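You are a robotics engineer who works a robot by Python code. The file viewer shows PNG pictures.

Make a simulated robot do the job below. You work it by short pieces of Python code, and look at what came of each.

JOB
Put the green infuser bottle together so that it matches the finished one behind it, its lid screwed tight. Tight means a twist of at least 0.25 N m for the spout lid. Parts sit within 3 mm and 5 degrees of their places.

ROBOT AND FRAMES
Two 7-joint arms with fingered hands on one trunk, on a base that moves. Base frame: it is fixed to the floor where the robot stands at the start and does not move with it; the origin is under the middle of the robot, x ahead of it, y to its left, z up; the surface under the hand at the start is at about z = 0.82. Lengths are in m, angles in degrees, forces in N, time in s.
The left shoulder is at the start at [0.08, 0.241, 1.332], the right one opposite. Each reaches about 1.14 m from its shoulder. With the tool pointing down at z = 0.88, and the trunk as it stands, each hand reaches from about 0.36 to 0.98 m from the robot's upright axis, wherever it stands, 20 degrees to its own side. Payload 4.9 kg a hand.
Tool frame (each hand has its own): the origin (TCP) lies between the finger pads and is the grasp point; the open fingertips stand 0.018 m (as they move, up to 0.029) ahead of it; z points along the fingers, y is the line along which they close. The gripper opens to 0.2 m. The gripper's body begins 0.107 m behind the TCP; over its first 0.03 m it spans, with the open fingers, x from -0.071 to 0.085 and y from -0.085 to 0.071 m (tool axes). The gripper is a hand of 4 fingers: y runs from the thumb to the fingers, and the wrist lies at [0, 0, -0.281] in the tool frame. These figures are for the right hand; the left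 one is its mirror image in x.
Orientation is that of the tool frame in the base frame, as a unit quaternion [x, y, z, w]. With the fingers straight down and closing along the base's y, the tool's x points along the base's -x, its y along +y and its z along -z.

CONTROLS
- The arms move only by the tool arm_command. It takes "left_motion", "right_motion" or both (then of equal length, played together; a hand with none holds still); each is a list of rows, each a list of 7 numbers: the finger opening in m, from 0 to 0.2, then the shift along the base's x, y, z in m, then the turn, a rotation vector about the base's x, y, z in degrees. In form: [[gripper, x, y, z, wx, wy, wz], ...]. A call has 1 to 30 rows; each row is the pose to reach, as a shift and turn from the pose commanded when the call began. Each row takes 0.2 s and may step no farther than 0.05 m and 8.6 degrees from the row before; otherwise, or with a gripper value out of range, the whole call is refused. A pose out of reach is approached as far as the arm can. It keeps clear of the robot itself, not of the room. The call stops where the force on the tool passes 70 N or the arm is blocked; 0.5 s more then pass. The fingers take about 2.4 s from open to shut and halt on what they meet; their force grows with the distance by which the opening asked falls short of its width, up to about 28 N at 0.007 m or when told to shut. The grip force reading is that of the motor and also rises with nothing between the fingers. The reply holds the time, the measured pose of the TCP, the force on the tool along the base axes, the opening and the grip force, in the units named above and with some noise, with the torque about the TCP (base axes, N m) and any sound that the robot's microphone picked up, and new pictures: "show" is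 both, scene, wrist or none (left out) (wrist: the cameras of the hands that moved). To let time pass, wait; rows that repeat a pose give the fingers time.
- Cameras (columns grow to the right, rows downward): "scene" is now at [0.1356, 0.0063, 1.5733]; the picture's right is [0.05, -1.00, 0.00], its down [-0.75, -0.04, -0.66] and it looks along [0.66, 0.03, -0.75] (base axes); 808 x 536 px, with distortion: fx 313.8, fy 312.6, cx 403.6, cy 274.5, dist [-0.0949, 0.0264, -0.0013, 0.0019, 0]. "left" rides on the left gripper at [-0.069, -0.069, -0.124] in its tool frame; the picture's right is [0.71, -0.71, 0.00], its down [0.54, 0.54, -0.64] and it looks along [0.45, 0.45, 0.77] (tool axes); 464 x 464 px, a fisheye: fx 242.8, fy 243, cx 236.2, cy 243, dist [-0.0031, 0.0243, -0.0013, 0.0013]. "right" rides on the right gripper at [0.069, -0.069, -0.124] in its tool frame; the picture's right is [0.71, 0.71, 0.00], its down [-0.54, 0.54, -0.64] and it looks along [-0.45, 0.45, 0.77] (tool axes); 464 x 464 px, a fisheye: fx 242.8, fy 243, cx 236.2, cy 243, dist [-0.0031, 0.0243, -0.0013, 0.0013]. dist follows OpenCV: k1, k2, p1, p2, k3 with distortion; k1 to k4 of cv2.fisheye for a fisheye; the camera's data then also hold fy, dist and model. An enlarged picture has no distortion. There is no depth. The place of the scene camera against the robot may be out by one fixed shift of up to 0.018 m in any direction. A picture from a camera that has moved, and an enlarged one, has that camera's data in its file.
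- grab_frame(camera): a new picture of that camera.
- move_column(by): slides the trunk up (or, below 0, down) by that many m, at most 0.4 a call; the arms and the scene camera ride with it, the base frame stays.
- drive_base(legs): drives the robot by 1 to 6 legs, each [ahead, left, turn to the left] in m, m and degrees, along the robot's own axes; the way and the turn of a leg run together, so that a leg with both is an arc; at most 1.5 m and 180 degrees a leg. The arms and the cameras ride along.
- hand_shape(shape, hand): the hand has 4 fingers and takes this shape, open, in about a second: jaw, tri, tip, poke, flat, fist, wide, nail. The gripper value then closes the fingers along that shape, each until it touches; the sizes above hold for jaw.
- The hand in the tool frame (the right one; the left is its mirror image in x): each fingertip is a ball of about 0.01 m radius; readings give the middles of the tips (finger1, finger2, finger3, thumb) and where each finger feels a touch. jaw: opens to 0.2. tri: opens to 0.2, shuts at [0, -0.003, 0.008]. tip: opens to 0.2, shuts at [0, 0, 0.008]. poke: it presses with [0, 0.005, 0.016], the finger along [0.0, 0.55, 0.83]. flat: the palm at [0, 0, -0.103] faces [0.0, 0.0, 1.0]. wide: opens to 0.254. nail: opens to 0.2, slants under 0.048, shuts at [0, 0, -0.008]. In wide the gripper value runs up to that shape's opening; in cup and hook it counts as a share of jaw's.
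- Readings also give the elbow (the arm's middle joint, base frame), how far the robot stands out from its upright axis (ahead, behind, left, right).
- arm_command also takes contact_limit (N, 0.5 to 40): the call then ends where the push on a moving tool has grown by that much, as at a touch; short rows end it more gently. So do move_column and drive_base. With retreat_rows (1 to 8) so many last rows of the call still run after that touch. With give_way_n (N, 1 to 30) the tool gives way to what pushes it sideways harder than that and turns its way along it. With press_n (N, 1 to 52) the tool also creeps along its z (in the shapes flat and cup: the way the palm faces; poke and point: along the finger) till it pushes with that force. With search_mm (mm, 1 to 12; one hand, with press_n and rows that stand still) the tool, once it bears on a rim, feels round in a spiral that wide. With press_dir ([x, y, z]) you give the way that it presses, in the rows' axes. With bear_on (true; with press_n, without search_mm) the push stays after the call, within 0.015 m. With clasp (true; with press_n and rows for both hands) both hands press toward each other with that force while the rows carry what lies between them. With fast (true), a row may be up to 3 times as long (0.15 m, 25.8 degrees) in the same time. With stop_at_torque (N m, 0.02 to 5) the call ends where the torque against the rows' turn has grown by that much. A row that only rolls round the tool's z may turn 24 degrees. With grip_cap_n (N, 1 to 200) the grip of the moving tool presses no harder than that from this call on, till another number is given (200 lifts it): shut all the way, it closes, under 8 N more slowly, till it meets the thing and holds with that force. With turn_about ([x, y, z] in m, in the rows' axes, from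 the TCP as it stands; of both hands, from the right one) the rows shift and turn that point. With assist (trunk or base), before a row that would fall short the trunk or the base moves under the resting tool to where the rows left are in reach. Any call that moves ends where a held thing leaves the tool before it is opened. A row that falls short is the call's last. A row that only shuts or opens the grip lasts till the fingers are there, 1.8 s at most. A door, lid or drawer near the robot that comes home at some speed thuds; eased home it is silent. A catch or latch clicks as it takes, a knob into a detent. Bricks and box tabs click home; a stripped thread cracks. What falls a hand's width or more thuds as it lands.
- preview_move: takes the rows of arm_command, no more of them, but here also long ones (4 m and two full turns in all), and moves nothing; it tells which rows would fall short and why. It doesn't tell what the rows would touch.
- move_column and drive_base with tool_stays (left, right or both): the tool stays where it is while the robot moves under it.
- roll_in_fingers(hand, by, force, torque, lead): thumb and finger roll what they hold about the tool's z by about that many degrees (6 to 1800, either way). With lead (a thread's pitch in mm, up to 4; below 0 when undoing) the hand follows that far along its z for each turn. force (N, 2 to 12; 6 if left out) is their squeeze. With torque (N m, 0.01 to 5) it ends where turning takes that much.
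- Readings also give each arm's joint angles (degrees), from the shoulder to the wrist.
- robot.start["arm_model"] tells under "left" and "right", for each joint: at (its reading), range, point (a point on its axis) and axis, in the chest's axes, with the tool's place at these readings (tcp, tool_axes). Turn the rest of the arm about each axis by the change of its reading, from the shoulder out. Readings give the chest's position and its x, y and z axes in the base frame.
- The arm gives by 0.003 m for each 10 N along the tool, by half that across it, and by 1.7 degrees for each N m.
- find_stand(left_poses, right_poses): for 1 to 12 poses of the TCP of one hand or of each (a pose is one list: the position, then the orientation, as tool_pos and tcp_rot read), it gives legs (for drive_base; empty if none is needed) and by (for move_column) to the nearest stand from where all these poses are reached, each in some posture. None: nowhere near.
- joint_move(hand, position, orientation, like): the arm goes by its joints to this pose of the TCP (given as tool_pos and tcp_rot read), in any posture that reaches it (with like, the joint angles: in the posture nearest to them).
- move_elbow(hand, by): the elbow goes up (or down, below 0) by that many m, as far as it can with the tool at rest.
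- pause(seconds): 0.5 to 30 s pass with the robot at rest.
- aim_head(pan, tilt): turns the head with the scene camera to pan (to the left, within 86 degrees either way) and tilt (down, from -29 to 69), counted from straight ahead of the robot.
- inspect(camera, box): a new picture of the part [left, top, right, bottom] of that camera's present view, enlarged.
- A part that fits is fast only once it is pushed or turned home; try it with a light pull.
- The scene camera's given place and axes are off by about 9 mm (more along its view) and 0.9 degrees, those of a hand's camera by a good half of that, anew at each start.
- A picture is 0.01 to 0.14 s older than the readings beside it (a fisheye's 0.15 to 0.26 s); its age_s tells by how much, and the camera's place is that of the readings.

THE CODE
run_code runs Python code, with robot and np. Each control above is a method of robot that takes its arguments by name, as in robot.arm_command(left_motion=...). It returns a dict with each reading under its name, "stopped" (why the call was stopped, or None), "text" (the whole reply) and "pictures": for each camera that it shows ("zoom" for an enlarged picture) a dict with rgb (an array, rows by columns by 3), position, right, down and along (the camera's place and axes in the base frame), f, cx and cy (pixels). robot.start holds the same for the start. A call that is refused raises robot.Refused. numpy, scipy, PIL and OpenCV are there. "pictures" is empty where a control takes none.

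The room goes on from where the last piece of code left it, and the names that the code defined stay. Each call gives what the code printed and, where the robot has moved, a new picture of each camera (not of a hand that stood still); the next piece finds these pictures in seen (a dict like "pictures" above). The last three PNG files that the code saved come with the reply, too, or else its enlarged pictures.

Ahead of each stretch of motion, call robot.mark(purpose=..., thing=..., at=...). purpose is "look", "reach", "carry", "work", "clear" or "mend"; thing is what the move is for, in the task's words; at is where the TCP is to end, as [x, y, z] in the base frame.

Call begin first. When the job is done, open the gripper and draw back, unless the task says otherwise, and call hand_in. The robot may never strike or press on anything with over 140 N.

Request:
begin()

```text
The code runs in /workdir/runs/start0.
time: 0.0
left_tool_pos: [0.5794, 0.353, 1.2158]
left_tcp_rot: [0.0, 1.0, 0.0, 0.0]
left_contact_force: [-0.3, 0.0, 0.4]
left_wrist_torque: [-0.01, 0.0, 0.01]
left_gripper_width: 0.2
left_finger_force: 0.1
left_shape: jaw
left_fingertips: [[-0.11, 0.0008, 0.0092], [-0.0005, 0.1093, 0.0078], [0.1096, 0.0002, 0.0079], [0.0006, -0.1098, 0.0083]]
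left_joint angles: [62.9, 85.8, -63.9, 115.1, 97.4, -115.2, 142.8]
left_elbow: [0.3166, 0.6219, 1.3153]
right_tool_pos: [0.613, -0.1385, 1.2091]
right_tcp_rot: [-0.001, 1.0, -0.002, -0.001]
right_contact_force: [1.2, -0.2, -0.8]
right_wrist_torque: [-0.01, -0.03, 0.01]
right_gripper_width: 0.2
right_finger_force: 0.1
right_shape: jaw
right_fingertips: [[0.1087, -0.0005, 0.0081], [-0.0001, 0.1088, 0.0077], [-0.1086, -0.0002, 0.0079], [-0.0008, -0.1102, 0.0076]]
right_joint angles: [37.4, 85.4, -64.7, 110.3, 94.4, -115.3, -17.2]
right_elbow: [0.4565, -0.4852, 1.3146]
trunk travel left (down, up): [-0.35, 0.49]
robot x, y, heading: [-0.0001, -0.0001, -0.0]
stands out: [0.733, 0.3, 0.712, 0.568]
chest position: [0.0065, 0.0012, 1.3314]
chest axes: [[1.0, 0.0, -0.0046], [0.0, 1.0, -0.0008], [0.0046, 0.0008, 1.0]]
head pan, tilt: [2.9, 48.8]
at 0 s; pictures: scene, right, left
```

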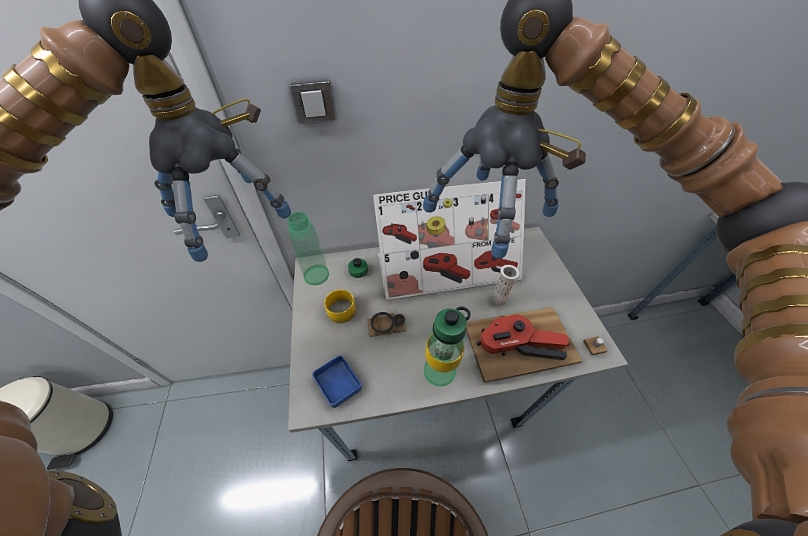

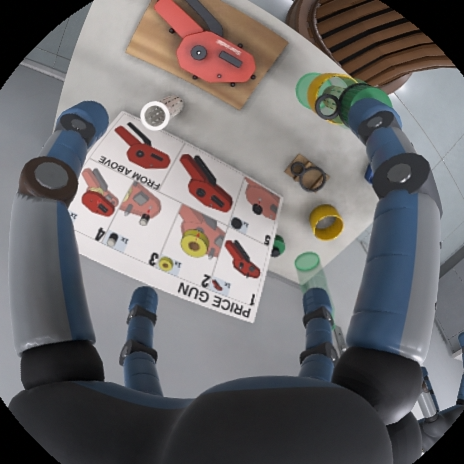

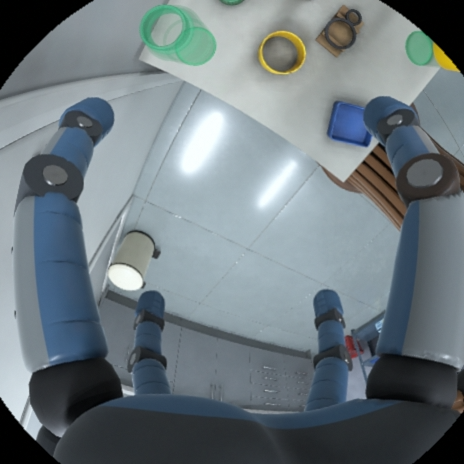

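```python
from PIL import Image
import cv2
print(robot.start.keys())
for k,v in robot.start['pictures'].items():
    print(k,{a:b for a,b in v.items() if a!='rgb'})
print(robot.start['arm_model'])
Z={}
Z['a']=robot.inspect(camera='scene',box=[270,200,420,340])
Z['b']=robot.inspect(camera='scene',box=[400,290,500,395])
Z['c']=robot.inspect(camera='scene',box=[465,245,545,325])
print(Z['a']['text'])
print({a:b for a,b in Z['a']['pictures']['zoom'].items() if a!='rgb'}, Z['a']['pictures']['zoom']['rgb'].shape)
```

```text
dict_keys(['stopped', 'text', 'time', 'left_tool_pos', 'left_tcp_rot', 'left_contact_force', 'left_wrist_torque', 'left_gripper_width', 'left_finger_force', 'left_shape', 'left_fingertips', 'left_joint angles', 'left_elbow', 'right_tool_pos', 'right_tcp_rot', 'right_contact_force', 'right_wrist_torque', 'right_gripper_width', 'right_finger_force', 'right_shape', 'right_fingertips', 'right_joint angles', 'right_elbow', 'trunk travel left (down, up)', 'robot x, y, heading', 'stands out', 'chest position', 'chest axes', 'head pan, tilt', 'pictures', 'arm_model'])
scene {'position': array([0.1356, 0.0063, 1.5733]), 'right': array([ 5.000e-02, -9.987e-01,  6.000e-04]), 'down': array([-0.754 , -0.0382, -0.6558]), 'along': array([ 0.655 ,  0.0324, -0.7549]), 'f': 313.8, 'cx': 403.6, 'cy': 274.5, 'fy': 312.6, 'dist': array([-0.0949,  0.0264, -0.0013,  0.0019,  0.    ]), 'model': 'radial', 'age_s': 0.031}
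right {'position': array([ 0.5436, -0.2069,  1.333 ]), 'right': array([-7.060e-01,  7.082e-01, -1.000e-04]), 'down': array([0.5429, 0.5413, 0.6421]), 'along': array([ 0.4548,  0.4533, -0.7666]), 'f': 242.8, 'cx': 236.2, 'cy': 243.0, 'fy': 243.0, 'dist': array([-0.0031,  0.0243, -0.0013,  0.0013]), 'model': 'fisheye', 'age_s': 0.235}
left {'position': array([0.6498, 0.2834, 1.3398]), 'right': array([-7.068e-01, -7.074e-01,  6.000e-04]), 'down': array([-0.5409,  0.5412,  0.6438]), 'along': array([-0.4557,  0.4547, -0.7652]), 'f': 242.8, 'cx': 236.2, 'cy': 243.0, 'fy': 243.0, 'dist': array([-0.0031,  0.0243, -0.0013,  0.0013]), 'model': 'fisheye', 'age_s': 0.179}
{'left': {'at': [62.92, 85.77, -63.93, 115.09, 97.38, -115.24, 142.82], 'range': [[-107.0, 107.0], [-66.0, 124.0], [-147.0, 147.0], [2.0, 147.0], [-164.0, 164.0], [-115.0, 115.0], [-172.0, 172.0]], 'point': [[0.0734, 0.2397, 0.111], [0.0739, 0.2398, 0.0007], [0.1348, 0.3589, -0.0088], [0.3107, 0.6212, -0.0127], [0.4137, 0.5525, 0.0492], [0.5662, 0.3501, 0.1699], [0.5668, 0.3502, 0.0999]], 'axis': [[-0.0046, -0.0008, 1.0], [0.8904, -0.4553, 0.0037], [-0.4543, -0.888, 0.0709], [0.3652, -0.2583, -0.8944], [-0.5432, 0.7211, -0.43], [-0.7967, -0.6044, -0.0071], [-0.0081, -0.0011, 1.0]], 'slides': [False, False, False, False, False, False, False], 'tcp': [0.5685, 0.3504, -0.1108], 'tool_axes': [[-1.0, -0.0001, -0.0081], [-0.0001, 1.0, 0.0011], [0.0081, 0.0011, -1.0]]}, 'right': {'at': [37.4, 85.38, -64.72, 110.34, 94.4, -115.26, -17.16], 'range': [[-107.0, 107.0], [-66.0, 124.0], [-147.0, 147.0], [2.0, 147.0], [-164.0, 164.0], [-115.0, 115.0], [-172.0, 172.0]], 'point': [[0.0734, -0.2422, 0.1106], [0.0739, -0.2421, 0.0003], [0.1802, -0.3233, -0.0101], [0.4519, -0.4839, -0.0166], [0.5258, -0.3832, 0.0433], [0.5997, -0.1407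, 0.1637], [0.6002, -0.1407, 0.0937]], 'axis': [[0.0046, 0.0008, -1.0], [-0.6073, -0.7945, -0.0035], [0.7922, -0.6053, -0.0774], [-0.2056, -0.3842, 0.9001], [0.2634, 0.8641, 0.429], [0.9555, -0.2948, 0.0072], [0.0076, 0.0002, -1.0]], 'slides': [False, False, False, False, False, False, False], 'tcp': [0.6018, -0.1406, -0.117], 'tool_axes': [[-1.0, -0.0002, -0.0076], [-0.0002, 1.0, 0.0002], [0.0076, 0.0002, -1.0]]}}
3.74 times; it has an f, cx and cy of its own
{'position': array([0.1356, 0.0063, 1.5733]), 'right': array([ 5.000e-02, -9.987e-01,  6.000e-04]), 'down': array([-0.754 , -0.0382, -0.6558]), 'along': array([ 0.655 ,  0.0324, -0.7549]), 'f': 1174.8, 'cx': 629.3, 'cy': 286.0, 'age_s': 0.031} (539, 808, 3)
at 0 s; pictures: 002_zoom.png, 003_zoom.png, 004_zoom.png
```

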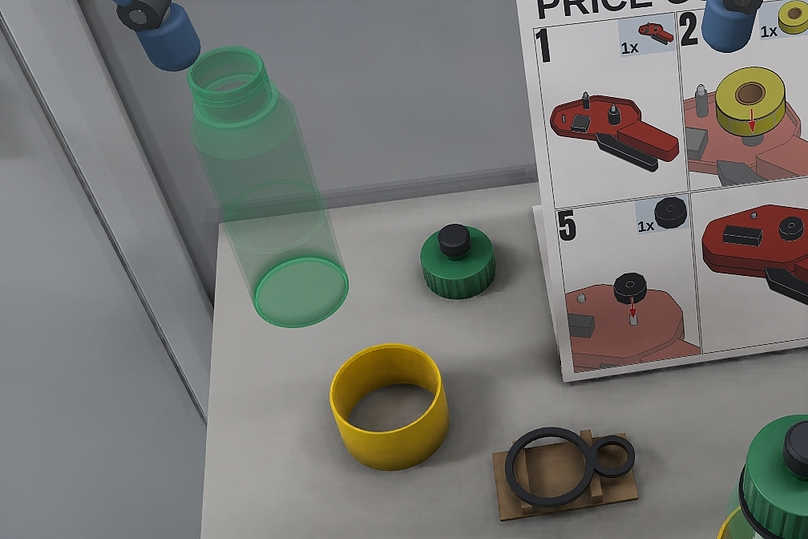

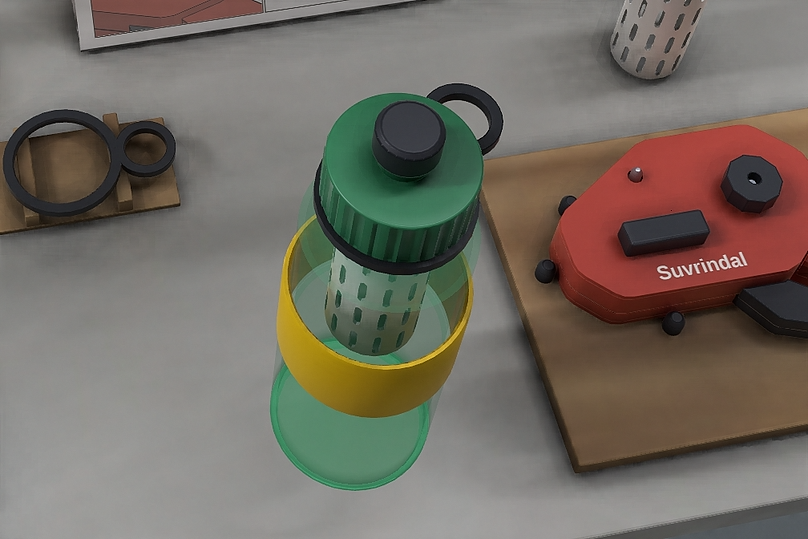

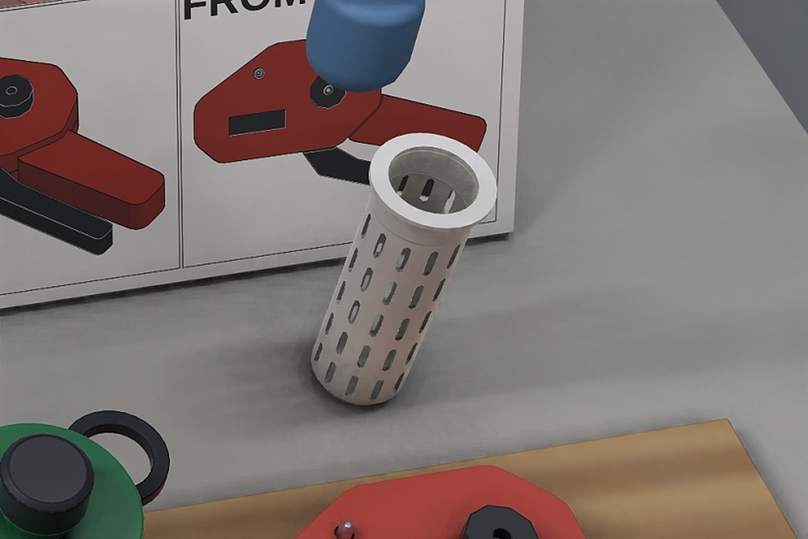

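```python
Z['d']=robot.inspect(camera='scene',box=[280,200,340,295])
Z['e']=robot.inspect(camera='scene',box=[355,295,420,345])
Z['f']=robot.inspect(camera='scene',box=[470,290,640,400])
```

```text
at 0 s; pictures: 005_zoom.png, 006_zoom.png, 007_zoom.png
```

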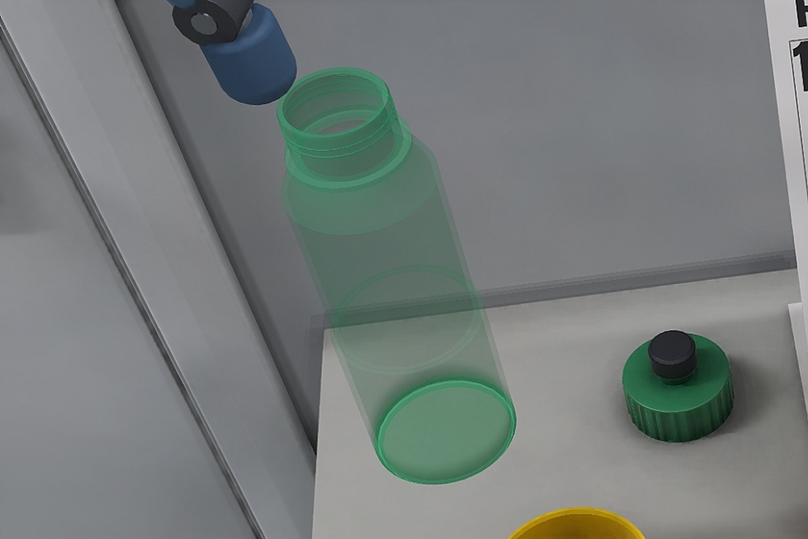

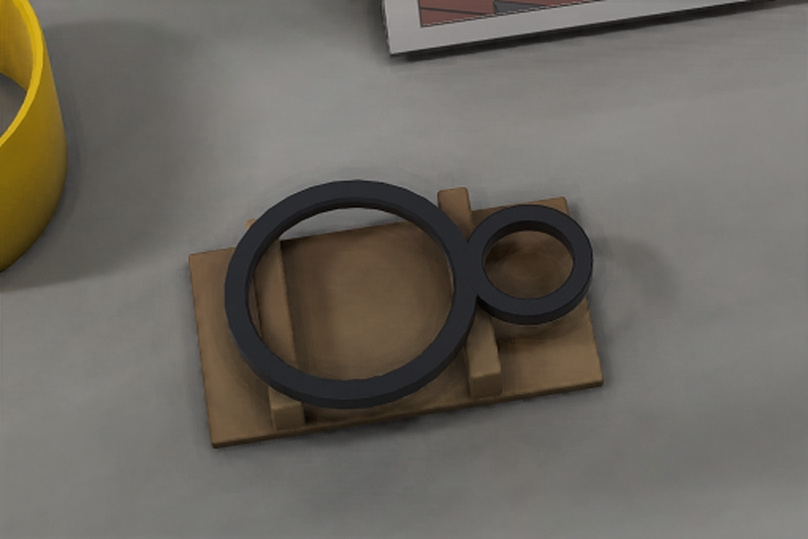

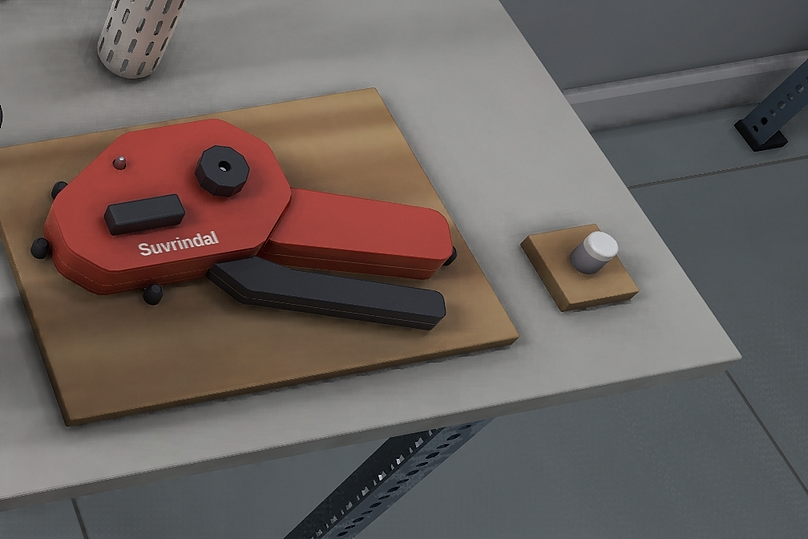

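```python
Z['g']=robot.inspect(camera='right',box=[285,55,405,145])
Z['h']=robot.inspect(camera='right',box=[255,140,375,300])
Z['i']=robot.inspect(camera='left',box=[125,0,375,100])
for k in 'ghi': print({a:b for a,b in Z[k]['pictures']['zoom'].items() if a!='rgb'}, Z[k]['pictures']['zoom']['rgb'].shape)
```

```text
{'position': array([ 0.5436, -0.2069,  1.333 ]), 'right': array([-7.060e-01,  7.082e-01, -1.000e-04]), 'down': array([0.5429, 0.5413, 0.6421]), 'along': array([ 0.4548,  0.4533, -0.7666]), 'f': 536.0, 'cx': -115.7, 'cy': 670.3, 'age_s': 0.235} (464, 464, 3)
{'position': array([ 0.5436, -0.2069,  1.333 ]), 'right': array([-7.060e-01,  7.082e-01, -1.000e-04]), 'down': array([0.5429, 0.5413, 0.6421]), 'along': array([ 0.4548,  0.4533, -0.7666]), 'f': 595.2, 'cx': 3.7, 'cy': 303.6, 'age_s': 0.235} (464, 464, 3)
{'position': array([0.6498, 0.2834, 1.3398]), 'right': array([-7.068e-01, -7.074e-01,  6.000e-04]), 'down': array([-0.5409,  0.5412,  0.6438]), 'along': array([-0.4557,  0.4547, -0.7652]), 'f': 262.2, 'cx': 199.0, 'cy': 550.7, 'age_s': 0.179} (464, 464, 3)
at 0 s; pictures: 008_zoom.png, 009_zoom.png, 010_zoom.png
```

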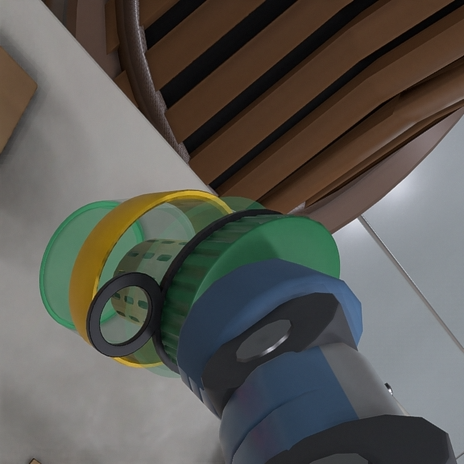

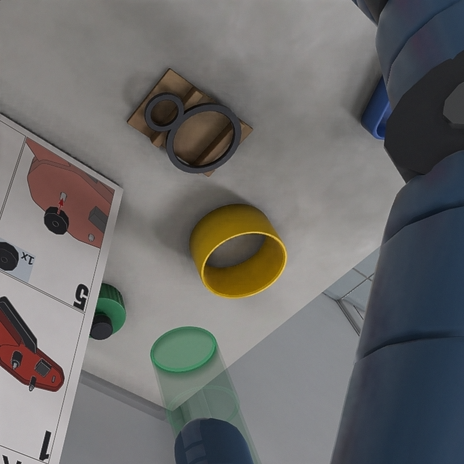

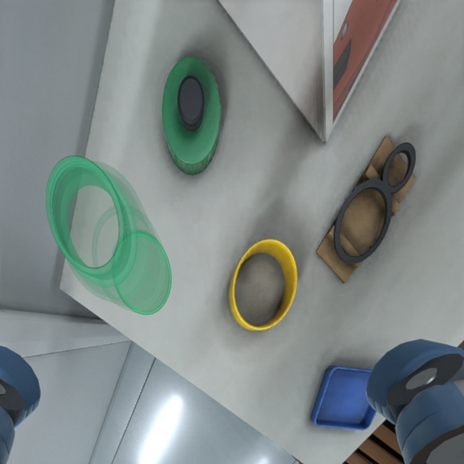

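```python
import numpy as np, cv2
from scipy.spatial.transform import Rotation as Rot
from scipy.optimize import least_squares
from PIL import Image, ImageDraw
np.set_printoptions(precision=4,suppress=True,linewidth=150)
def camR(p):
    M=np.array([p['right'],p['down'],p['along']],float)
    U,_,Vt=np.linalg.svd(M); return U@Vt
def proj(p,X):
    X=np.atleast_2d(np.array(X,float)); c=(X-p['position'])@camR(p).T
    f=p['f']; fy=p.get('fy',f); m=p.get('model')
    if m=='fisheye':
        r=np.hypot(c[:,0],c[:,1])+1e-12; th=np.arctan2(r,c[:,2]); k=p['dist']
        td=th*(1+k[0]*th**2+k[1]*th**4+k[2]*th**6+k[3]*th**8)
        x=td*c[:,0]/r; y=td*c[:,1]/r
    else:
        x=c[:,0]/c[:,2]; y=c[:,1]/c[:,2]
        if m=='radial':
            k1,k2,p1,p2,k3=p['dist']; r2=x*x+y*y; g=1+k1*r2+k2*r2**2+k3*r2**3
            x,y=x*g+2*p1*x*y+p2*(r2+2*x*x), y*g+p1*(r2+2*y*y)+2*p2*x*y
    return np.stack([f*x+p['cx'],fy*y+p['cy']],1)
def ray(p,uv):
    uv=np.atleast_2d(np.array(uv,float)); f=p['f']; fy=p.get('fy',f); m=p.get('model')
    x=(uv[:,0]-p['cx'])/f; y=(uv[:,1]-p['cy'])/fy
    if m=='fisheye':
        td=np.hypot(x,y)+1e-12; k=p['dist']; th=td.copy()
        for _ in range(30): th=td/(1+k[0]*th**2+k[1]*th**4+k[2]*th**6+k[3]*th**8)
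        c=np.stack([np.sin(th)*x/td,np.sin(th)*y/td,np.cos(th)],1)
    else:
        if m=='radial':
            K=np.array([[f,0,p['cx']],[0,fy,p['cy']],[0,0,1]])
            q=cv2.undistortPoints(uv.reshape(-1,1,2),K,np.array(p['dist'])).reshape(-1,2); x,y=q[:,0],q[:,1]
        c=np.stack([x,y,np.ones_like(x)],1); c/=np.linalg.norm(c,axis=1)[:,None]
    return c@camR(p)
def onz(p,uv,z):
    d=ray(p,uv); t=(z-p['position'][2])/d[:,2]; return p['position']+d*t[:,None]
def tri(obs):
    A=np.zeros((3,3)); b=np.zeros(3); L=[]
    for p,uv in obs:
        d=ray(p,uv)[0]; M=np.eye(3)-np.outer(d,d); A+=M; b+=M@p['position']; L.append((M,p['position']))
    X=np.linalg.solve(A,b); return X,[round(float(np.linalg.norm(M@(X-o)))*1000,1) for M,o in L]
P={k:v['pictures']['zoom'] for k,v in Z.items()}
S0=robot.start['pictures']
print('bottle base',tri([(P['d'],(446.5,431)),(P['h'],(184,349)),(P['i'],(141,273))]))
print('bottle top',tri([(P['d'],(334,103)),(P['i'],(85,211))]))
print('sleeve top',tri([(P['a'],(386,389)),(P['h'],(243.5,264)),(P['i'],(261,285))]))
print('ring',tri([(P['e'],(351,286)),(P['h'],(203,138)),(P['i'],(362,221))]))
print('ring small',tri([(P['e'],(529,257)),(P['h'],(164,111)),(P['i'],(399,167))]))
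print('spout',tri([(P['d'],(672,347)),(P['h'],(100,330)),(P['i'],(190,101))]))
print('infuser top',tri([(P['c'],(433,180)),(S0['right'],(154.5,115))]))
print('ref base',tri([(P['b'],(351,414)),(S0['left'],(420,48))]))
print('ref small ring',tri([(P['b'],(464,116)),(P['g'],(122,317))]))
print('board corner',tri([(P['e'],(391,55)),(P['h'],(123,187)),(P['i'],(325,142))]))
print('table corner',tri([(P['d'],(325,329)),(P['h'],(168,410)),(P['i'],(60,288))]))
for uv in [(289,430),(626,364),(539,226),(294,257)]: print(onz(S0['scene'],uv,0.82))
```

```text
bottle base (array([0.7466, 0.2988, 0.8335]), [11.4, 9.5, 2.3])
bottle top (array([0.7349, 0.2967, 1.0859]), [4.4, 4.4])
sleeve top (array([0.6248, 0.2001, 0.8756]), [9.7, 8.7, 2.2])
ring (array([0.583 , 0.0778, 0.8506]), [9.9, 9.3, 1.1])
ring small (array([0.5924, 0.0335, 0.8524]), [9.9, 9.4, 0.7])
spout (array([0.7762, 0.1725, 0.8752]), [12.2, 10.1, 3.1])
infuser top (array([ 0.6693, -0.2453,  0.9797]), [8.0, 8.0])
ref base (array([ 0.4584, -0.0686,  0.8438]), [2.1, 2.1])
ref small ring (array([ 0.4939, -0.1011,  1.0427]), [6.2, 6.2])
board corner (array([0.6646, 0.0758, 0.8355]), [10.6, 9.9, 1.2])
table corner (array([0.8256, 0.3905, 0.8244]), [14.4, 10.3, 7.2])
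[[0.3049 0.2764 0.82  ]]
[[ 0.5032 -0.5644  0.82  ]]
[[ 1.056 -0.456  0.82 ]]
[[0.8489 0.4135 0.82  ]]
at 0 s; pictures: none, as the robot has not moved
```

```python
def zoom(key,cam,box):
    r=robot.inspect(camera=cam,box=box); P[key]=r['pictures']['zoom']; P[key]['cam']=cam; return P[key]
for k in 'abcdef': P[k]['cam']='scene'
P['g']['cam']=P['h']['cam']='right'; P['i']['cam']='left'
zoom('s_board','scene',[365,170,545,305])
zoom('r_board1','right',[190,165,300,335])
zoom('r_board2','right',[55,85,200,270])
```

```text
at 0 s; pictures: 011_zoom.png, 012_zoom.png, 013_zoom.png
```

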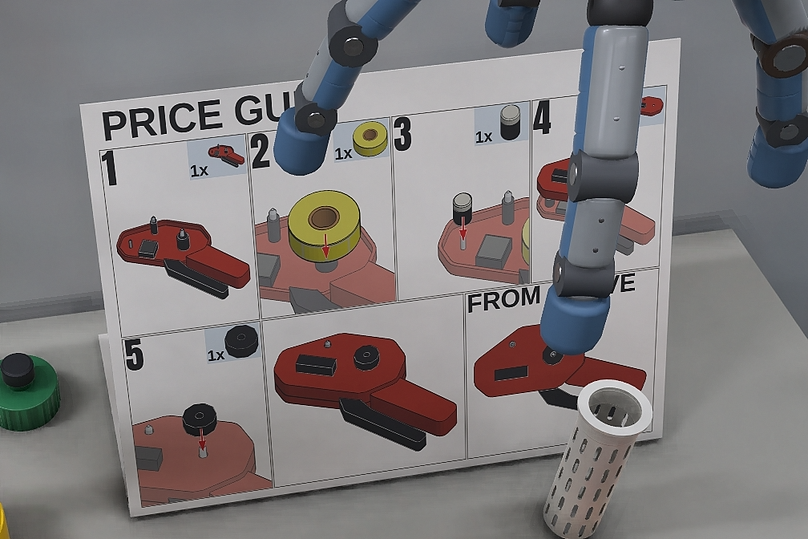

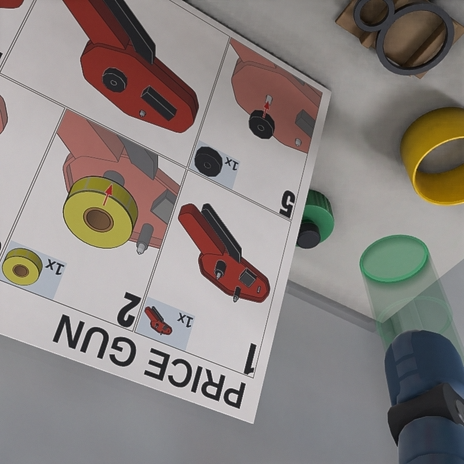

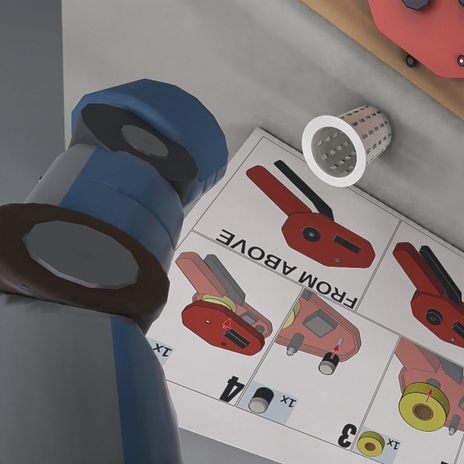

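```python
zoom('l_bottle','left',[135,0,222,75])
zoom('l_sleeve','left',[252,22,312,82])
zoom('l_ring','left',[310,0,372,62])
```

```text
at 0 s; pictures: 014_zoom.png, 015_zoom.png, 016_zoom.png
```

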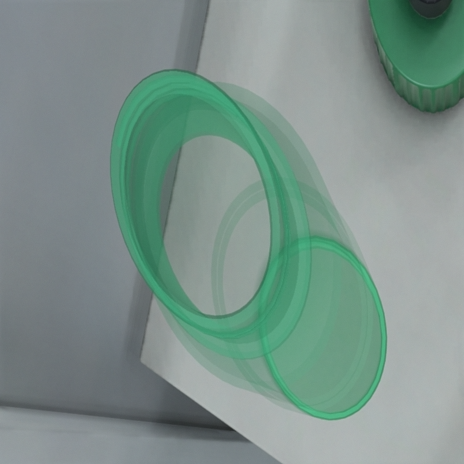

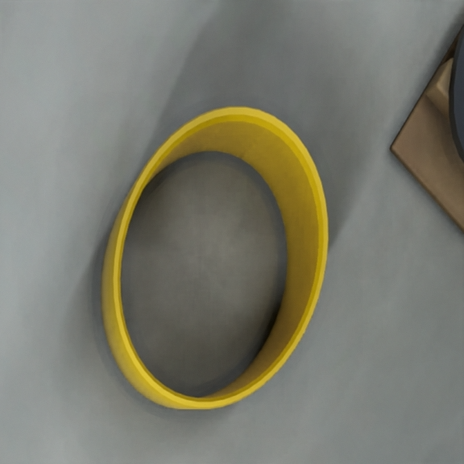

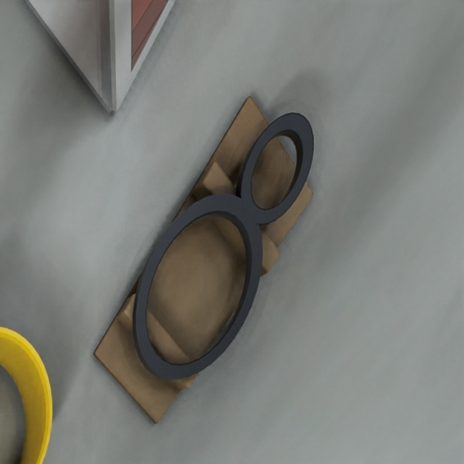

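```python
zoom('r_ring','right',[278,146,334,202])
zoom('r_sleeve','right',[298,195,352,249])
zoom('r_inf','right',[132,85,192,140])
```

```text
at 0 s; pictures: 017_zoom.png, 018_zoom.png, 019_zoom.png
```

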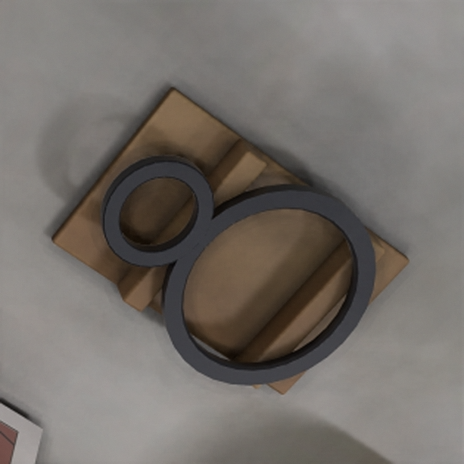

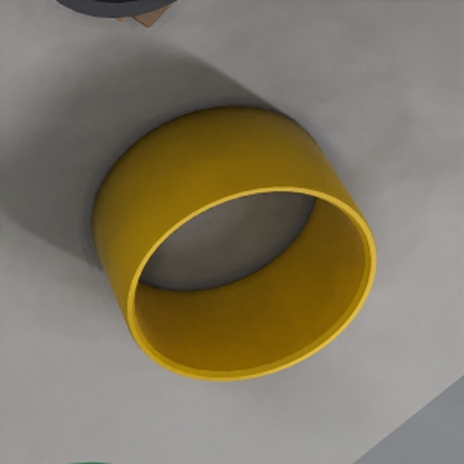

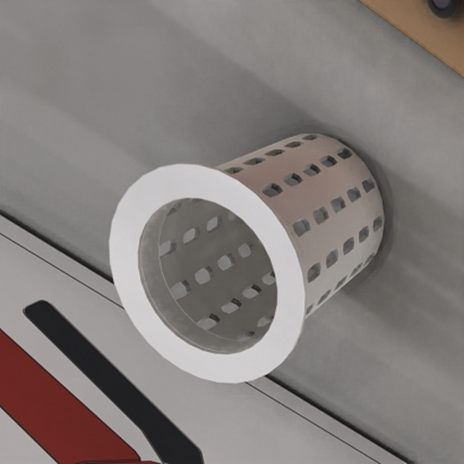

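```python
for k in ['scene','left','right']:
    P['0'+k]=dict(S0[k]); P['0'+k]['cam']=k
CAL={k:np.zeros(6) for k in ['scene','left','right']}
def cor(p,cal=None):
    e=(CAL if cal is None else cal)[p['cam']]; R=camR(p)
    q=dict(p); q['position']=p['position']+R.T@e[:3]
    R2=Rot.from_rotvec(e[3:]).as_matrix()@R
    q['right'],q['down'],q['along']=R2; return q
PTS={
'rA':[('e',(189,256)),('l_ring',(94,354)),('r_ring',(283,394))],
'rB':[('e',(212,445)),('l_ring',(156,423)),('r_ring',(409,260))],
'rC':[('e',(604,382)),('l_ring',(312,190)),('r_ring',(172,87))],
'rD':[('e',(565,198)),('l_ring',(249,96)),('r_ring',(51,239))],
'bTL':[('s_board',(80,104)),('r_board1',(254,423))],
'bBL':[('e',(391,53)),('r_board1',(331,91)),('l_ring',(116,112))],
'bBR':[('c',(514,232)),('r_board2',(258,127))],
'iTL':[('s_board',(99,150)),('r_board1',(254,378))],
'iML':[('s_board',(121,338)),('r_board1',(291,222))],
'x1':[('s_board',(261,320)),('r_board1',(187,168))],
't1':[('s_board',(245,134)),('r_board1',(141,335))],
'iMR':[('s_board',(659,267)),('r_board2',(191,230))],
'tBL':[('d',(325,329)),('l_bottle',(141,360)),('r_board1',(374,321))],
'tFL':[('0scene',(288.5,430)),('0left',(341,181))],
}
zoom('s_tray','scene',[280,345,380,440]); zoom('l_tray','left',[315,90,400,190]); zoom('r_gun','right',[120,0,295,115])
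for n,o in PTS.items(): print(n,tri([(P[k],uv) for k,uv in o]))
```

```text
rA (array([0.5998, 0.1232, 0.8347]), [9.5, 2.0, 8.4])
rB (array([0.5464, 0.1107, 0.8341]), [8.8, 1.6, 7.8])
rC (array([0.5694, 0.0139, 0.8339]), [8.6, 0.6, 8.4])
rD (array([0.6223, 0.0265, 0.8348]), [9.6, 1.3, 9.0])
bTL (array([0.8234, 0.1191, 1.0845]), [9.3, 9.3])
bBL (array([0.6645, 0.0758, 0.8372]), [10.3, 9.4, 1.7])
bBR (array([ 0.7364, -0.318 ,  0.8752]), [6.6, 6.6])
iTL (array([0.8089, 0.1058, 1.0583]), [9.3, 9.3])
iML (array([0.7404, 0.0877, 0.9472]), [9.3, 9.3])
x1 (array([ 0.7602, -0.0131,  0.9504]), [10.0, 10.0])
t1 (array([0.8254, 0.0065, 1.0635]), [9.0, 9.0])
iMR (array([ 0.791 , -0.2936,  0.9934]), [8.2, 8.2])
tBL (array([0.8294, 0.3916, 0.8198]), [15.4, 8.8, 11.1])
tFL (array([0.3036, 0.2705, 0.8303]), [3.4, 3.4])
at 0 s; pictures: 020_zoom.png, 021_zoom.png, 022_zoom.png
```

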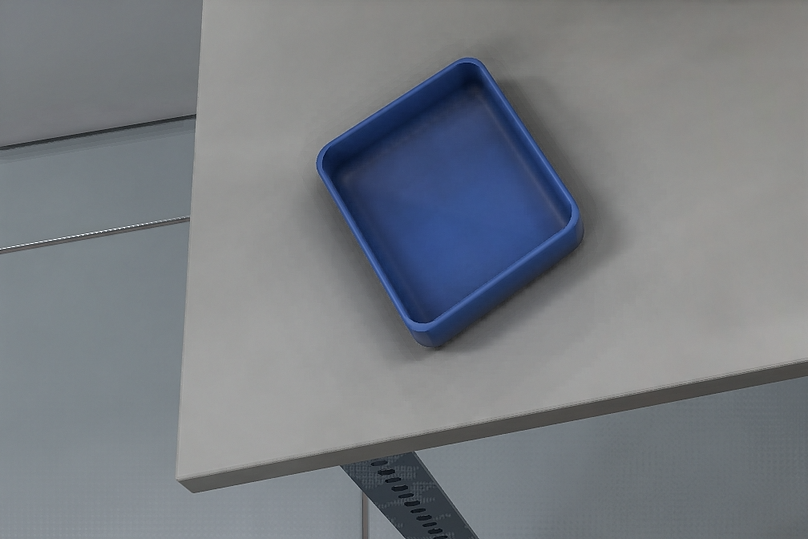

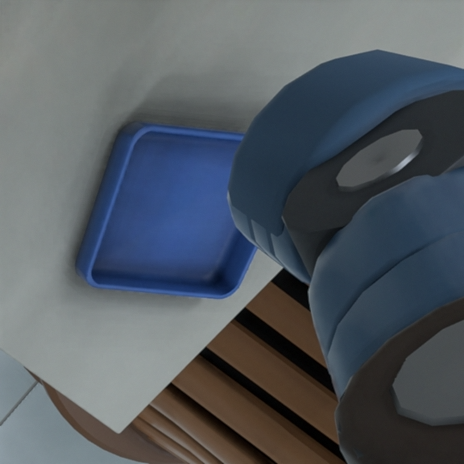

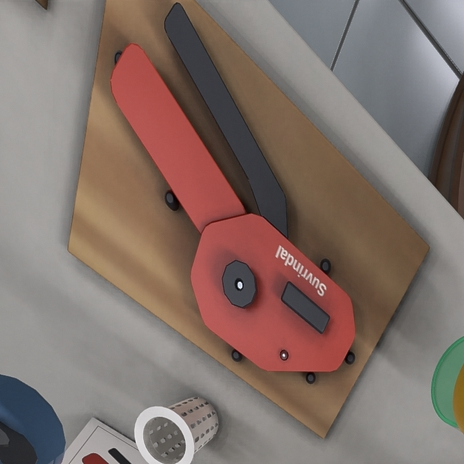

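```python
PTS['tFL']=[('s_tray',(177,480)),('l_tray',(118,433))]
PTS['gFR']=[('f',(374,88)),('r_gun',(68,248))]
PTS['gNL']=[('f',(68,423)),('r_gun',(430,247))]
PTS['gFL']=[('b',(484,161)),('r_gun',(325,438))]
PTS['knob']=[('f',(224,165)),('r_gun',(240,285))]
PTS['pin']=[('f',(121,159)),('r_gun',(284,356))]
names=list(PTS)
X0=np.array([tri([(P[k],uv) for k,uv in PTS[n]])[0] for n in names])
sig={'scene':np.r_[.005,.005,.007,[np.radians(.55)]*3],'left':np.r_[.003,.003,.004,[np.radians(.33)]*3],'right':np.r_[.003,.003,.004,[np.radians(.33)]*3]}
def unpack(x): return {k:x[6*i:6*i+6]*sig[k] for i,k in enumerate(['scene','left','right'])}, x[18:].reshape(-1,3)
def res(x,verbose=False):
    cal,X=unpack(x); r=[x[:18]]; D=dict(zip(names,X))
    for n in names:
        for k,uv in PTS[n]:
            q=cor(P[k],cal); d=ray(q,uv)[0]; v=D[n]-q['position']; e=np.cross(d,v)
            if verbose: print(n,k,round(np.linalg.norm(e)*1000,2),end='; ')
            r.append(e/0.0006)
    for g in [['rA','rB','rC','rD'],['gFR','gNL','gFL'],['tBL','tFL'],['bBL','bBR'],['iML','x1','iMR'],['iTL','t1']]:
        z=np.array([D[n][2] for n in g]); r.append((z-z.mean())/0.0005)
    r.append([(D['tBL'][2]-0.82)/0.004])
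    return np.concatenate(r)
s=least_squares(res,np.r_[np.zeros(18),X0.ravel()],loss='soft_l1',f_scale=2,x_scale=np.r_[np.ones(18),np.ones(X0.size)*.001])
cal,X=unpack(s.x); res(s.x,True); print()
for k in cal: print(k,cal[k][:3]*1000,np.degrees(cal[k][3:]))
for n,x in zip(names,X): print(n,x)
CAL=cal
```

```text
rA e 0.41; rA l_ring 0.16; rA r_ring 0.53; rB e 0.21; rB l_ring 0.54; rB r_ring 0.59; rC e 0.32; rC l_ring 0.99; rC r_ring 0.76; rD e 0.56; rD l_ring 0.33; rD r_ring 0.32; bTL s_board 0.13; bTL r_board1 0.13; bBL e 0.36; bBL r_board1 0.34; bBL l_ring 0.38; bBR c 0.89; bBR r_board2 0.91; iTL s_board 0.63; iTL r_board1 0.64; iML s_board 0.27; iML r_board1 0.31; x1 s_board 0.2; x1 r_board1 0.24; t1 s_board 0.79; t1 r_board1 1.11; iMR s_board 0.19; iMR r_board2 0.18; tBL d 1.21; tBL l_bottle 0.81; tBL r_board1 1.87; tFL s_tray 0.82; tFL l_tray 0.96; gFR f 0.19; gFR r_gun 0.19; gNL f 1.98; gNL r_gun 1.73; gFL b 2.16; gFL r_gun 3.61; knob f 0.25; knob r_gun 0.25; pin f 0.14; pin r_gun 0.14; 
scene [ 2.9665 -6.0306  7.6877] [ 1.2765 -0.1876 -0.3697]
left [2.8379 2.2486 2.7008] [-0.3702  1.2738 -0.1974]
right [-0.2897  1.8598  0.6912] [ 0.3174 -0.4318  0.0952]
rA [0.5979 0.1252 0.8271]
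rB [0.544  0.1131 0.8268]
rC [0.5665 0.0156 0.8265]
rD [0.6198 0.0278 0.8269]
bTL [0.8089 0.1108 1.0888]
bBL [0.6622 0.0769 0.8305]
bBR [ 0.7548 -0.3303  0.8306]
iTL [0.7945 0.098  1.0637]
iML [0.7326 0.0847 0.9484]
x1 [ 0.7541 -0.0139  0.9483]
t1 [0.8142 0.0028 1.0645]
iMR [ 0.8212 -0.3076  0.9484]
tBL [0.828  0.3911 0.8174]
tFL [0.2979 0.2734 0.8178]
gFR [ 0.6511 -0.3986  0.8356]
gNL [ 0.4286 -0.1792  0.835 ]
gFL [ 0.5929 -0.1457  0.8361]
knob [ 0.5624 -0.2737  0.8821]
pin [ 0.5708 -0.219   0.8708]
at 0 s; pictures: none, as the robot has not moved
```

```python
ST=robot.start
def toolR(r,h): return Rot.from_quat(r[h+'_tcp_rot']).as_matrix()
def tips(r,h): return np.array(r[h+'_tool_pos'])+np.array(r[h+'_fingertips'])@toolR(r,h).T
def draw(p,sets,name,scale=1,crop=None,raw=False):
    q=p if raw else cor(p)
    im=Image.fromarray(p['rgb'])
    if crop is None: crop=(0,0,im.width,im.height)
    im=im.crop(crop); im=im.resize((int(im.width*scale),int(im.height*scale)),Image.BICUBIC); d=ImageDraw.Draw(im)
    for X,col in sets:
        X=np.atleast_2d(X); ok=((X-q['position'])@q['along'])>0.0
        uv=(proj(q,X[ok])+0.5-np.array(crop[:2]))*scale-0.5
        rr=2 if len(X)<10 else 0.6
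        for u,v in uv: d.ellipse([u-rr,v-rr,u+rr,v+rr],fill=col)
    if name: im.save(name)
    return im
def circ(c,r,z=None,n=90):
    a=np.linspace(0,2*np.pi,n,endpoint=False); return np.stack([c[0]+r*np.cos(a),c[1]+r*np.sin(a),np.full(n,c[2] if z is None else z)],1)
def ball(p,c,r,n=40):
    v=c-p['position']; v/=np.linalg.norm(v); a=np.cross(v,[0.3,0.1,1]); a/=np.linalg.norm(a); b=np.cross(v,a); t=np.linspace(0,2*np.pi,n)
    return c+r*(np.outer(np.cos(t),a)+np.outer(np.sin(t),b))
zoom('s_rh','scene',[410,100,600,270]); zoom('s_lh','scene',[135,95,310,270])
ims=[]
for k,h in [('0left','left'),('0right','right')]:
    ims.append(draw(P[k],[(ball(P[k],t,.01),'red') for t in tips(ST,h)],None,scale=2,crop=(0,60,464,400)))
W=Image.new('RGB',(928,1360)); W.paste(ims[0],(0,0)); W.paste(ims[1],(0,680)); W.save('o1.png')
draw(P['s_rh'],[(ball(P['s_rh'],t,.01),'red') for t in tips(ST,'right')],'o2.png',scale=1.5)
draw(P['s_lh'],[(ball(P['s_lh'],t,.01),'red') for t in tips(ST,'left')],'o3.png',scale=1.5)
```

```text
at 0 s; pictures: o1.png, o2.png, o3.png
```

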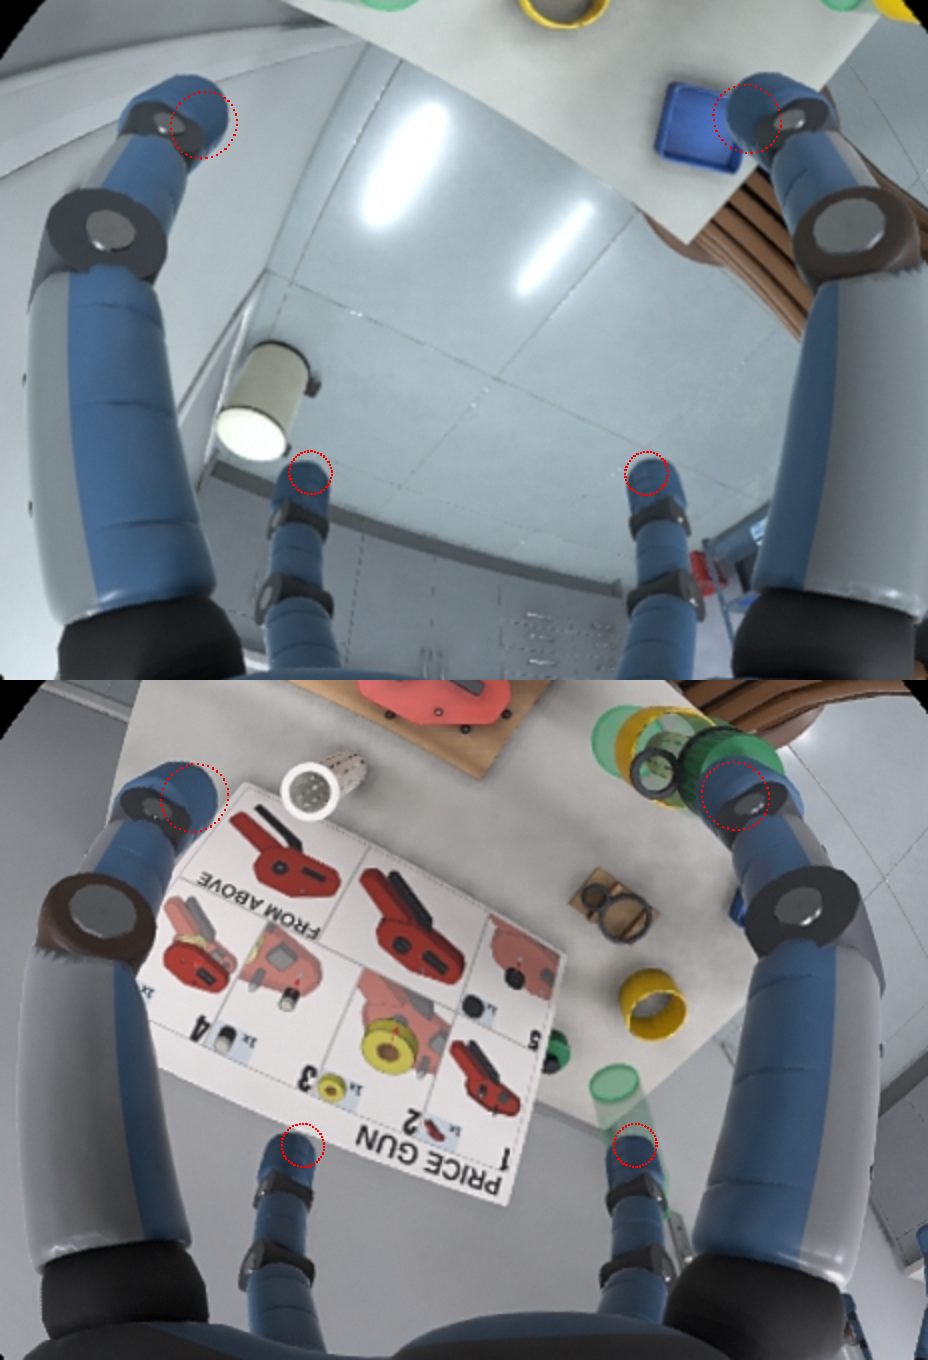

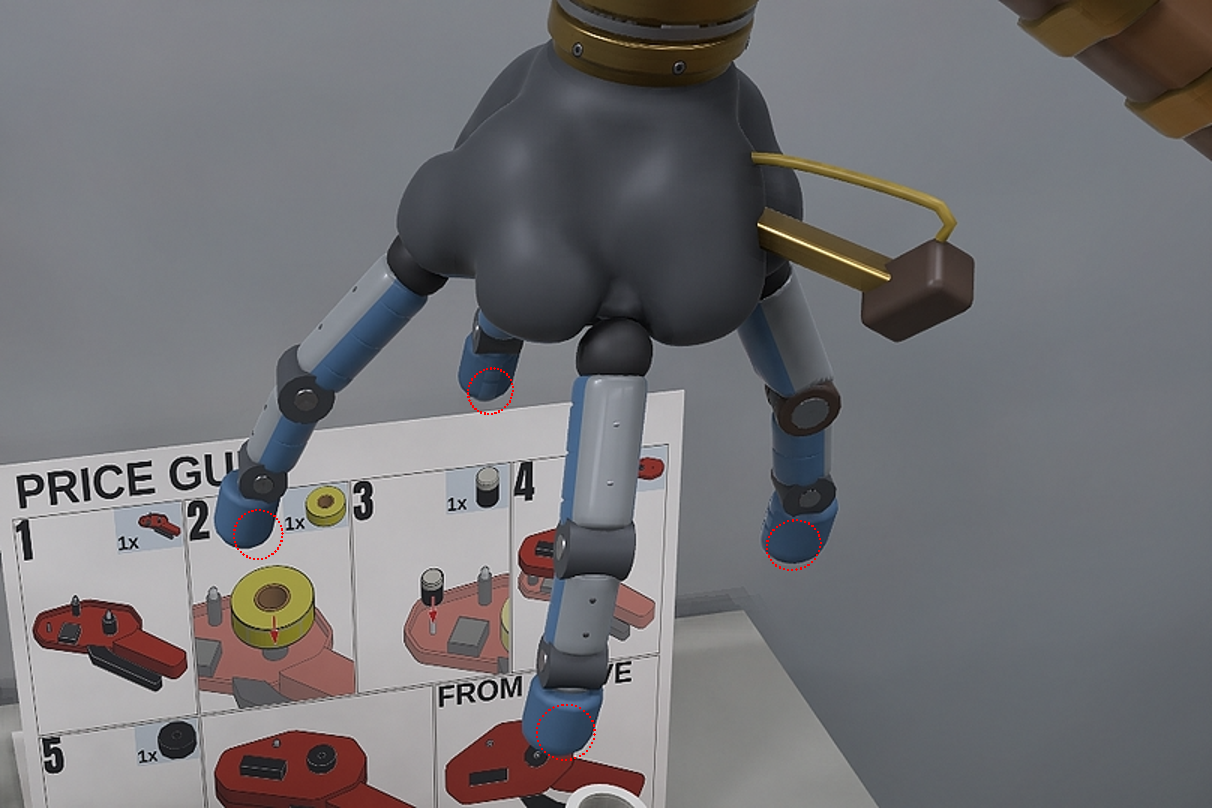

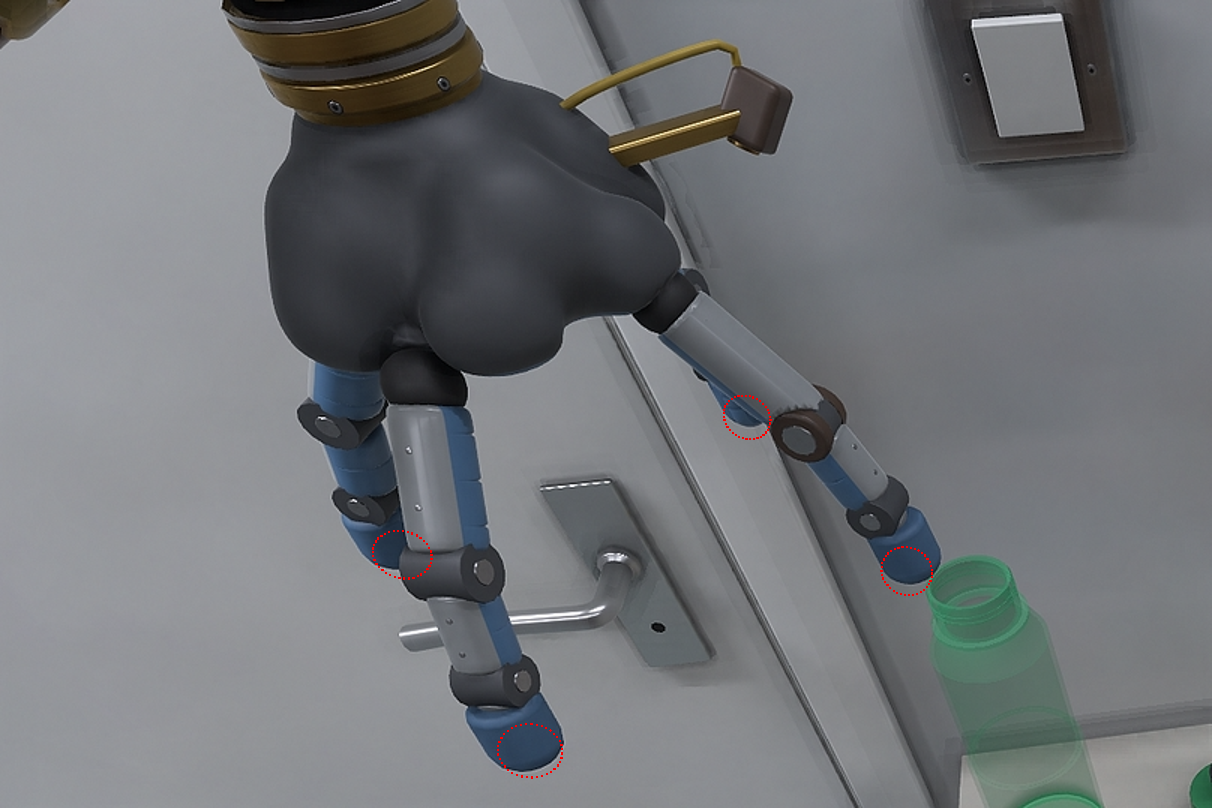

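```python
def un(uv,s,off=(0,0)): return ((uv[0]+.5)/s-.5+off[0],(uv[1]+.5)/s-.5+off[1])
ex,ey=np.array([1.,0,0]),np.array([0,1.,0]); ez=np.array([0,0,1.])
FO=[] # pic, hand, radial dir, side dir, joint, thumb, uv, weight
def addf(k,h,rd,sd,m,d,s,off=(0,0),w=1):
    th=int(rd[1]<-.5)
    FO.append((k,h,rd,sd,0,th,un(m,s,off),w)); FO.append((k,h,rd,sd,1,th,un(d,s,off),w))
addf('s_rh','right',ey,ex,(306,398),(263,484),1.5); addf('s_rh','right',-ey,ex,(810,411),(817,498),1.5); addf('s_rh','right',ex,ey,(560,552),(544,665),1.5,w=.5)
addf('s_lh','left',ey,ex,(323,425),(358,506),1.5); addf('s_lh','left',-ey,ex,(797,438),(868,521),1.5); addf('s_lh','left',ex,-ey,(483,572),(523,681),1.5)
o=(0,60)
addf('0left','left',-ex,-ey,(111,231),(170,123),2,o); addf('0left','left',-ey,-ex,(849,227),(790,121),2,o)
addf('0left','left',ey,-ex,(265,598),(274,520),2,o,.5); addf('0left','left',ex,-ey,(699,597),(686,518),2,o,.5)
addf('0right','right',-ey,ex,(103,230),(153,128),2,o); addf('0right','right',ex,-ey,(798,226),(752,125),2,o)
addf('0right','right',-ex,-ey,(246,588),(257,510),2,o,.5); addf('0right','right',ey,ex,(668,586),(661,513),2,o,.5)
def fres(cal,g,verbose=False):
    r=[]
    for k,h,rd,sd,j,th,uv,w in FO:
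        rr,zz,ww=g[3*j:3*j+3]; 
        if th: rr,zz,ww=g[3*j:3*j+3]+g[6+3*j:9+3*j]
        Xw=np.array(ST[h+'_tool_pos'])+toolR(ST,h)@(rd*rr+sd*ww+ez*zz)
        q=cor(P[k],cal); e=np.cross(ray(q,uv)[0],Xw-q['position']); r.append(w*e/0.0005)
        if verbose: print(k,j,round(np.linalg.norm(e)*1000,2),end='; ')
    r.append(g[6:]/np.array([.0007,.0007,.002]*2)); return np.concatenate(r)
g0=np.r_[.1,-.04,.011,.11,-.01,.01,np.zeros(6)]
def res2(x): return np.r_[res(x[:-12]),fres(unpack(x[:-12])[0],x[-12:])]
s2=least_squares(res2,np.r_[s.x,g0],loss='soft_l1',f_scale=2,x_scale=np.r_[np.ones(18),np.ones(X0.size+12)*.001])
cal,X=unpack(s2.x[:-12]); res(s2.x[:-12],True); print(); fres(cal,s2.x[-12:],True); print(); print(s2.x[-12:])
for k in cal: print(k,cal[k][:3]*1000,np.degrees(cal[k][3:]))
for n,x in zip(names,X): print(n,x)
CAL=cal; XP=dict(zip(names,X))
```

```text
rA e 0.39; rA l_ring 0.28; rA r_ring 0.68; rB e 0.29; rB l_ring 0.73; rB r_ring 0.74; rC e 0.24; rC l_ring 1.21; rC r_ring 0.84; rD e 0.38; rD l_ring 0.08; rD r_ring 0.26; bTL s_board 0.35; bTL r_board1 0.34; bBL e 0.14; bBL r_board1 0.49; bBL l_ring 0.47; bBR c 0.62; bBR r_board2 0.63; iTL s_board 0.64; iTL r_board1 0.76; iML s_board 0.3; iML r_board1 0.36; x1 s_board 0.02; x1 r_board1 0.02; t1 s_board 0.89; t1 r_board1 1.27; iMR s_board 0.53; iMR r_board2 0.44; tBL d 2.64; tBL l_bottle 1.33; tBL r_board1 2.87; tFL s_tray 1.02; tFL l_tray 1.25; gFR f 0.54; gFR r_gun 0.55; gNL f 1.53; gNL r_gun 1.35; gFL b 2.16; gFL r_gun 3.99; knob f 0.04; knob r_gun 0.04; pin f 0.12; pin r_gun 0.12; 
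s_rh 0 1.09; s_rh 1 0.57; s_rh 0 1.26; s_rh 1 0.71; s_rh 0 1.57; s_rh 1 1.45; s_lh 0 0.43; s_lh 1 1.1; s_lh 0 0.17; s_lh 1 0.34; s_lh 0 0.47; s_lh 1 0.44; 0left 0 0.28; 0left 1 0.4; 0left 0 0.26; 0left 1 0.6; 0left 0 0.81; 0left 1 1.45; 0left 0 0.82; 0left 1 0.71; 0right 0 0.69; 0right 1 0.26; 0right 0 0.55; 0right 1 0.46; 0right 0 1.08; 0right 1 1.34; 0right 0 1.35; 0right 1 0.99; 
[ 0.0935 -0.0627  0.0117  0.1069 -0.0236  0.0109 -0.0011  0.0003 -0.0001  0.0002 -0.0002  0.0001]
scene [ 8.6516 -5.5695  3.7605] [ 1.4447  0.174  -0.2184]
left [-0.7116  0.9586  4.1163] [-0.0059  0.5314 -0.5675]
right [ 4.4292  1.0687 -1.7594] [ 0.2028 -0.3179  0.3787]
rA [0.5933 0.1247 0.827 ]
rB [0.5395 0.1123 0.8267]
rC [0.5622 0.0148 0.8266]
rD [0.6156 0.0274 0.8269]
bTL [0.8021 0.1101 1.091 ]
bBL [0.658  0.0769 0.83  ]
bBR [ 0.7524 -0.3308  0.83  ]
iTL [0.7878 0.0973 1.0661]
iML [0.7272 0.0843 0.9497]
x1 [ 0.7491 -0.014   0.9497]
t1 [0.8077 0.0027 1.0669]
iMR [ 0.8176 -0.307   0.9496]
tBL [0.8213 0.3905 0.8181]
tFL [0.2916 0.2717 0.8186]
gFR [ 0.6479 -0.399   0.8368]
gNL [ 0.4247 -0.1806  0.8363]
gFL [ 0.5888 -0.1465  0.8373]
knob [ 0.5585 -0.2742  0.8842]
pin [ 0.5667 -0.2195  0.8727]
at 0 s; pictures: none, as the robot has not moved
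```

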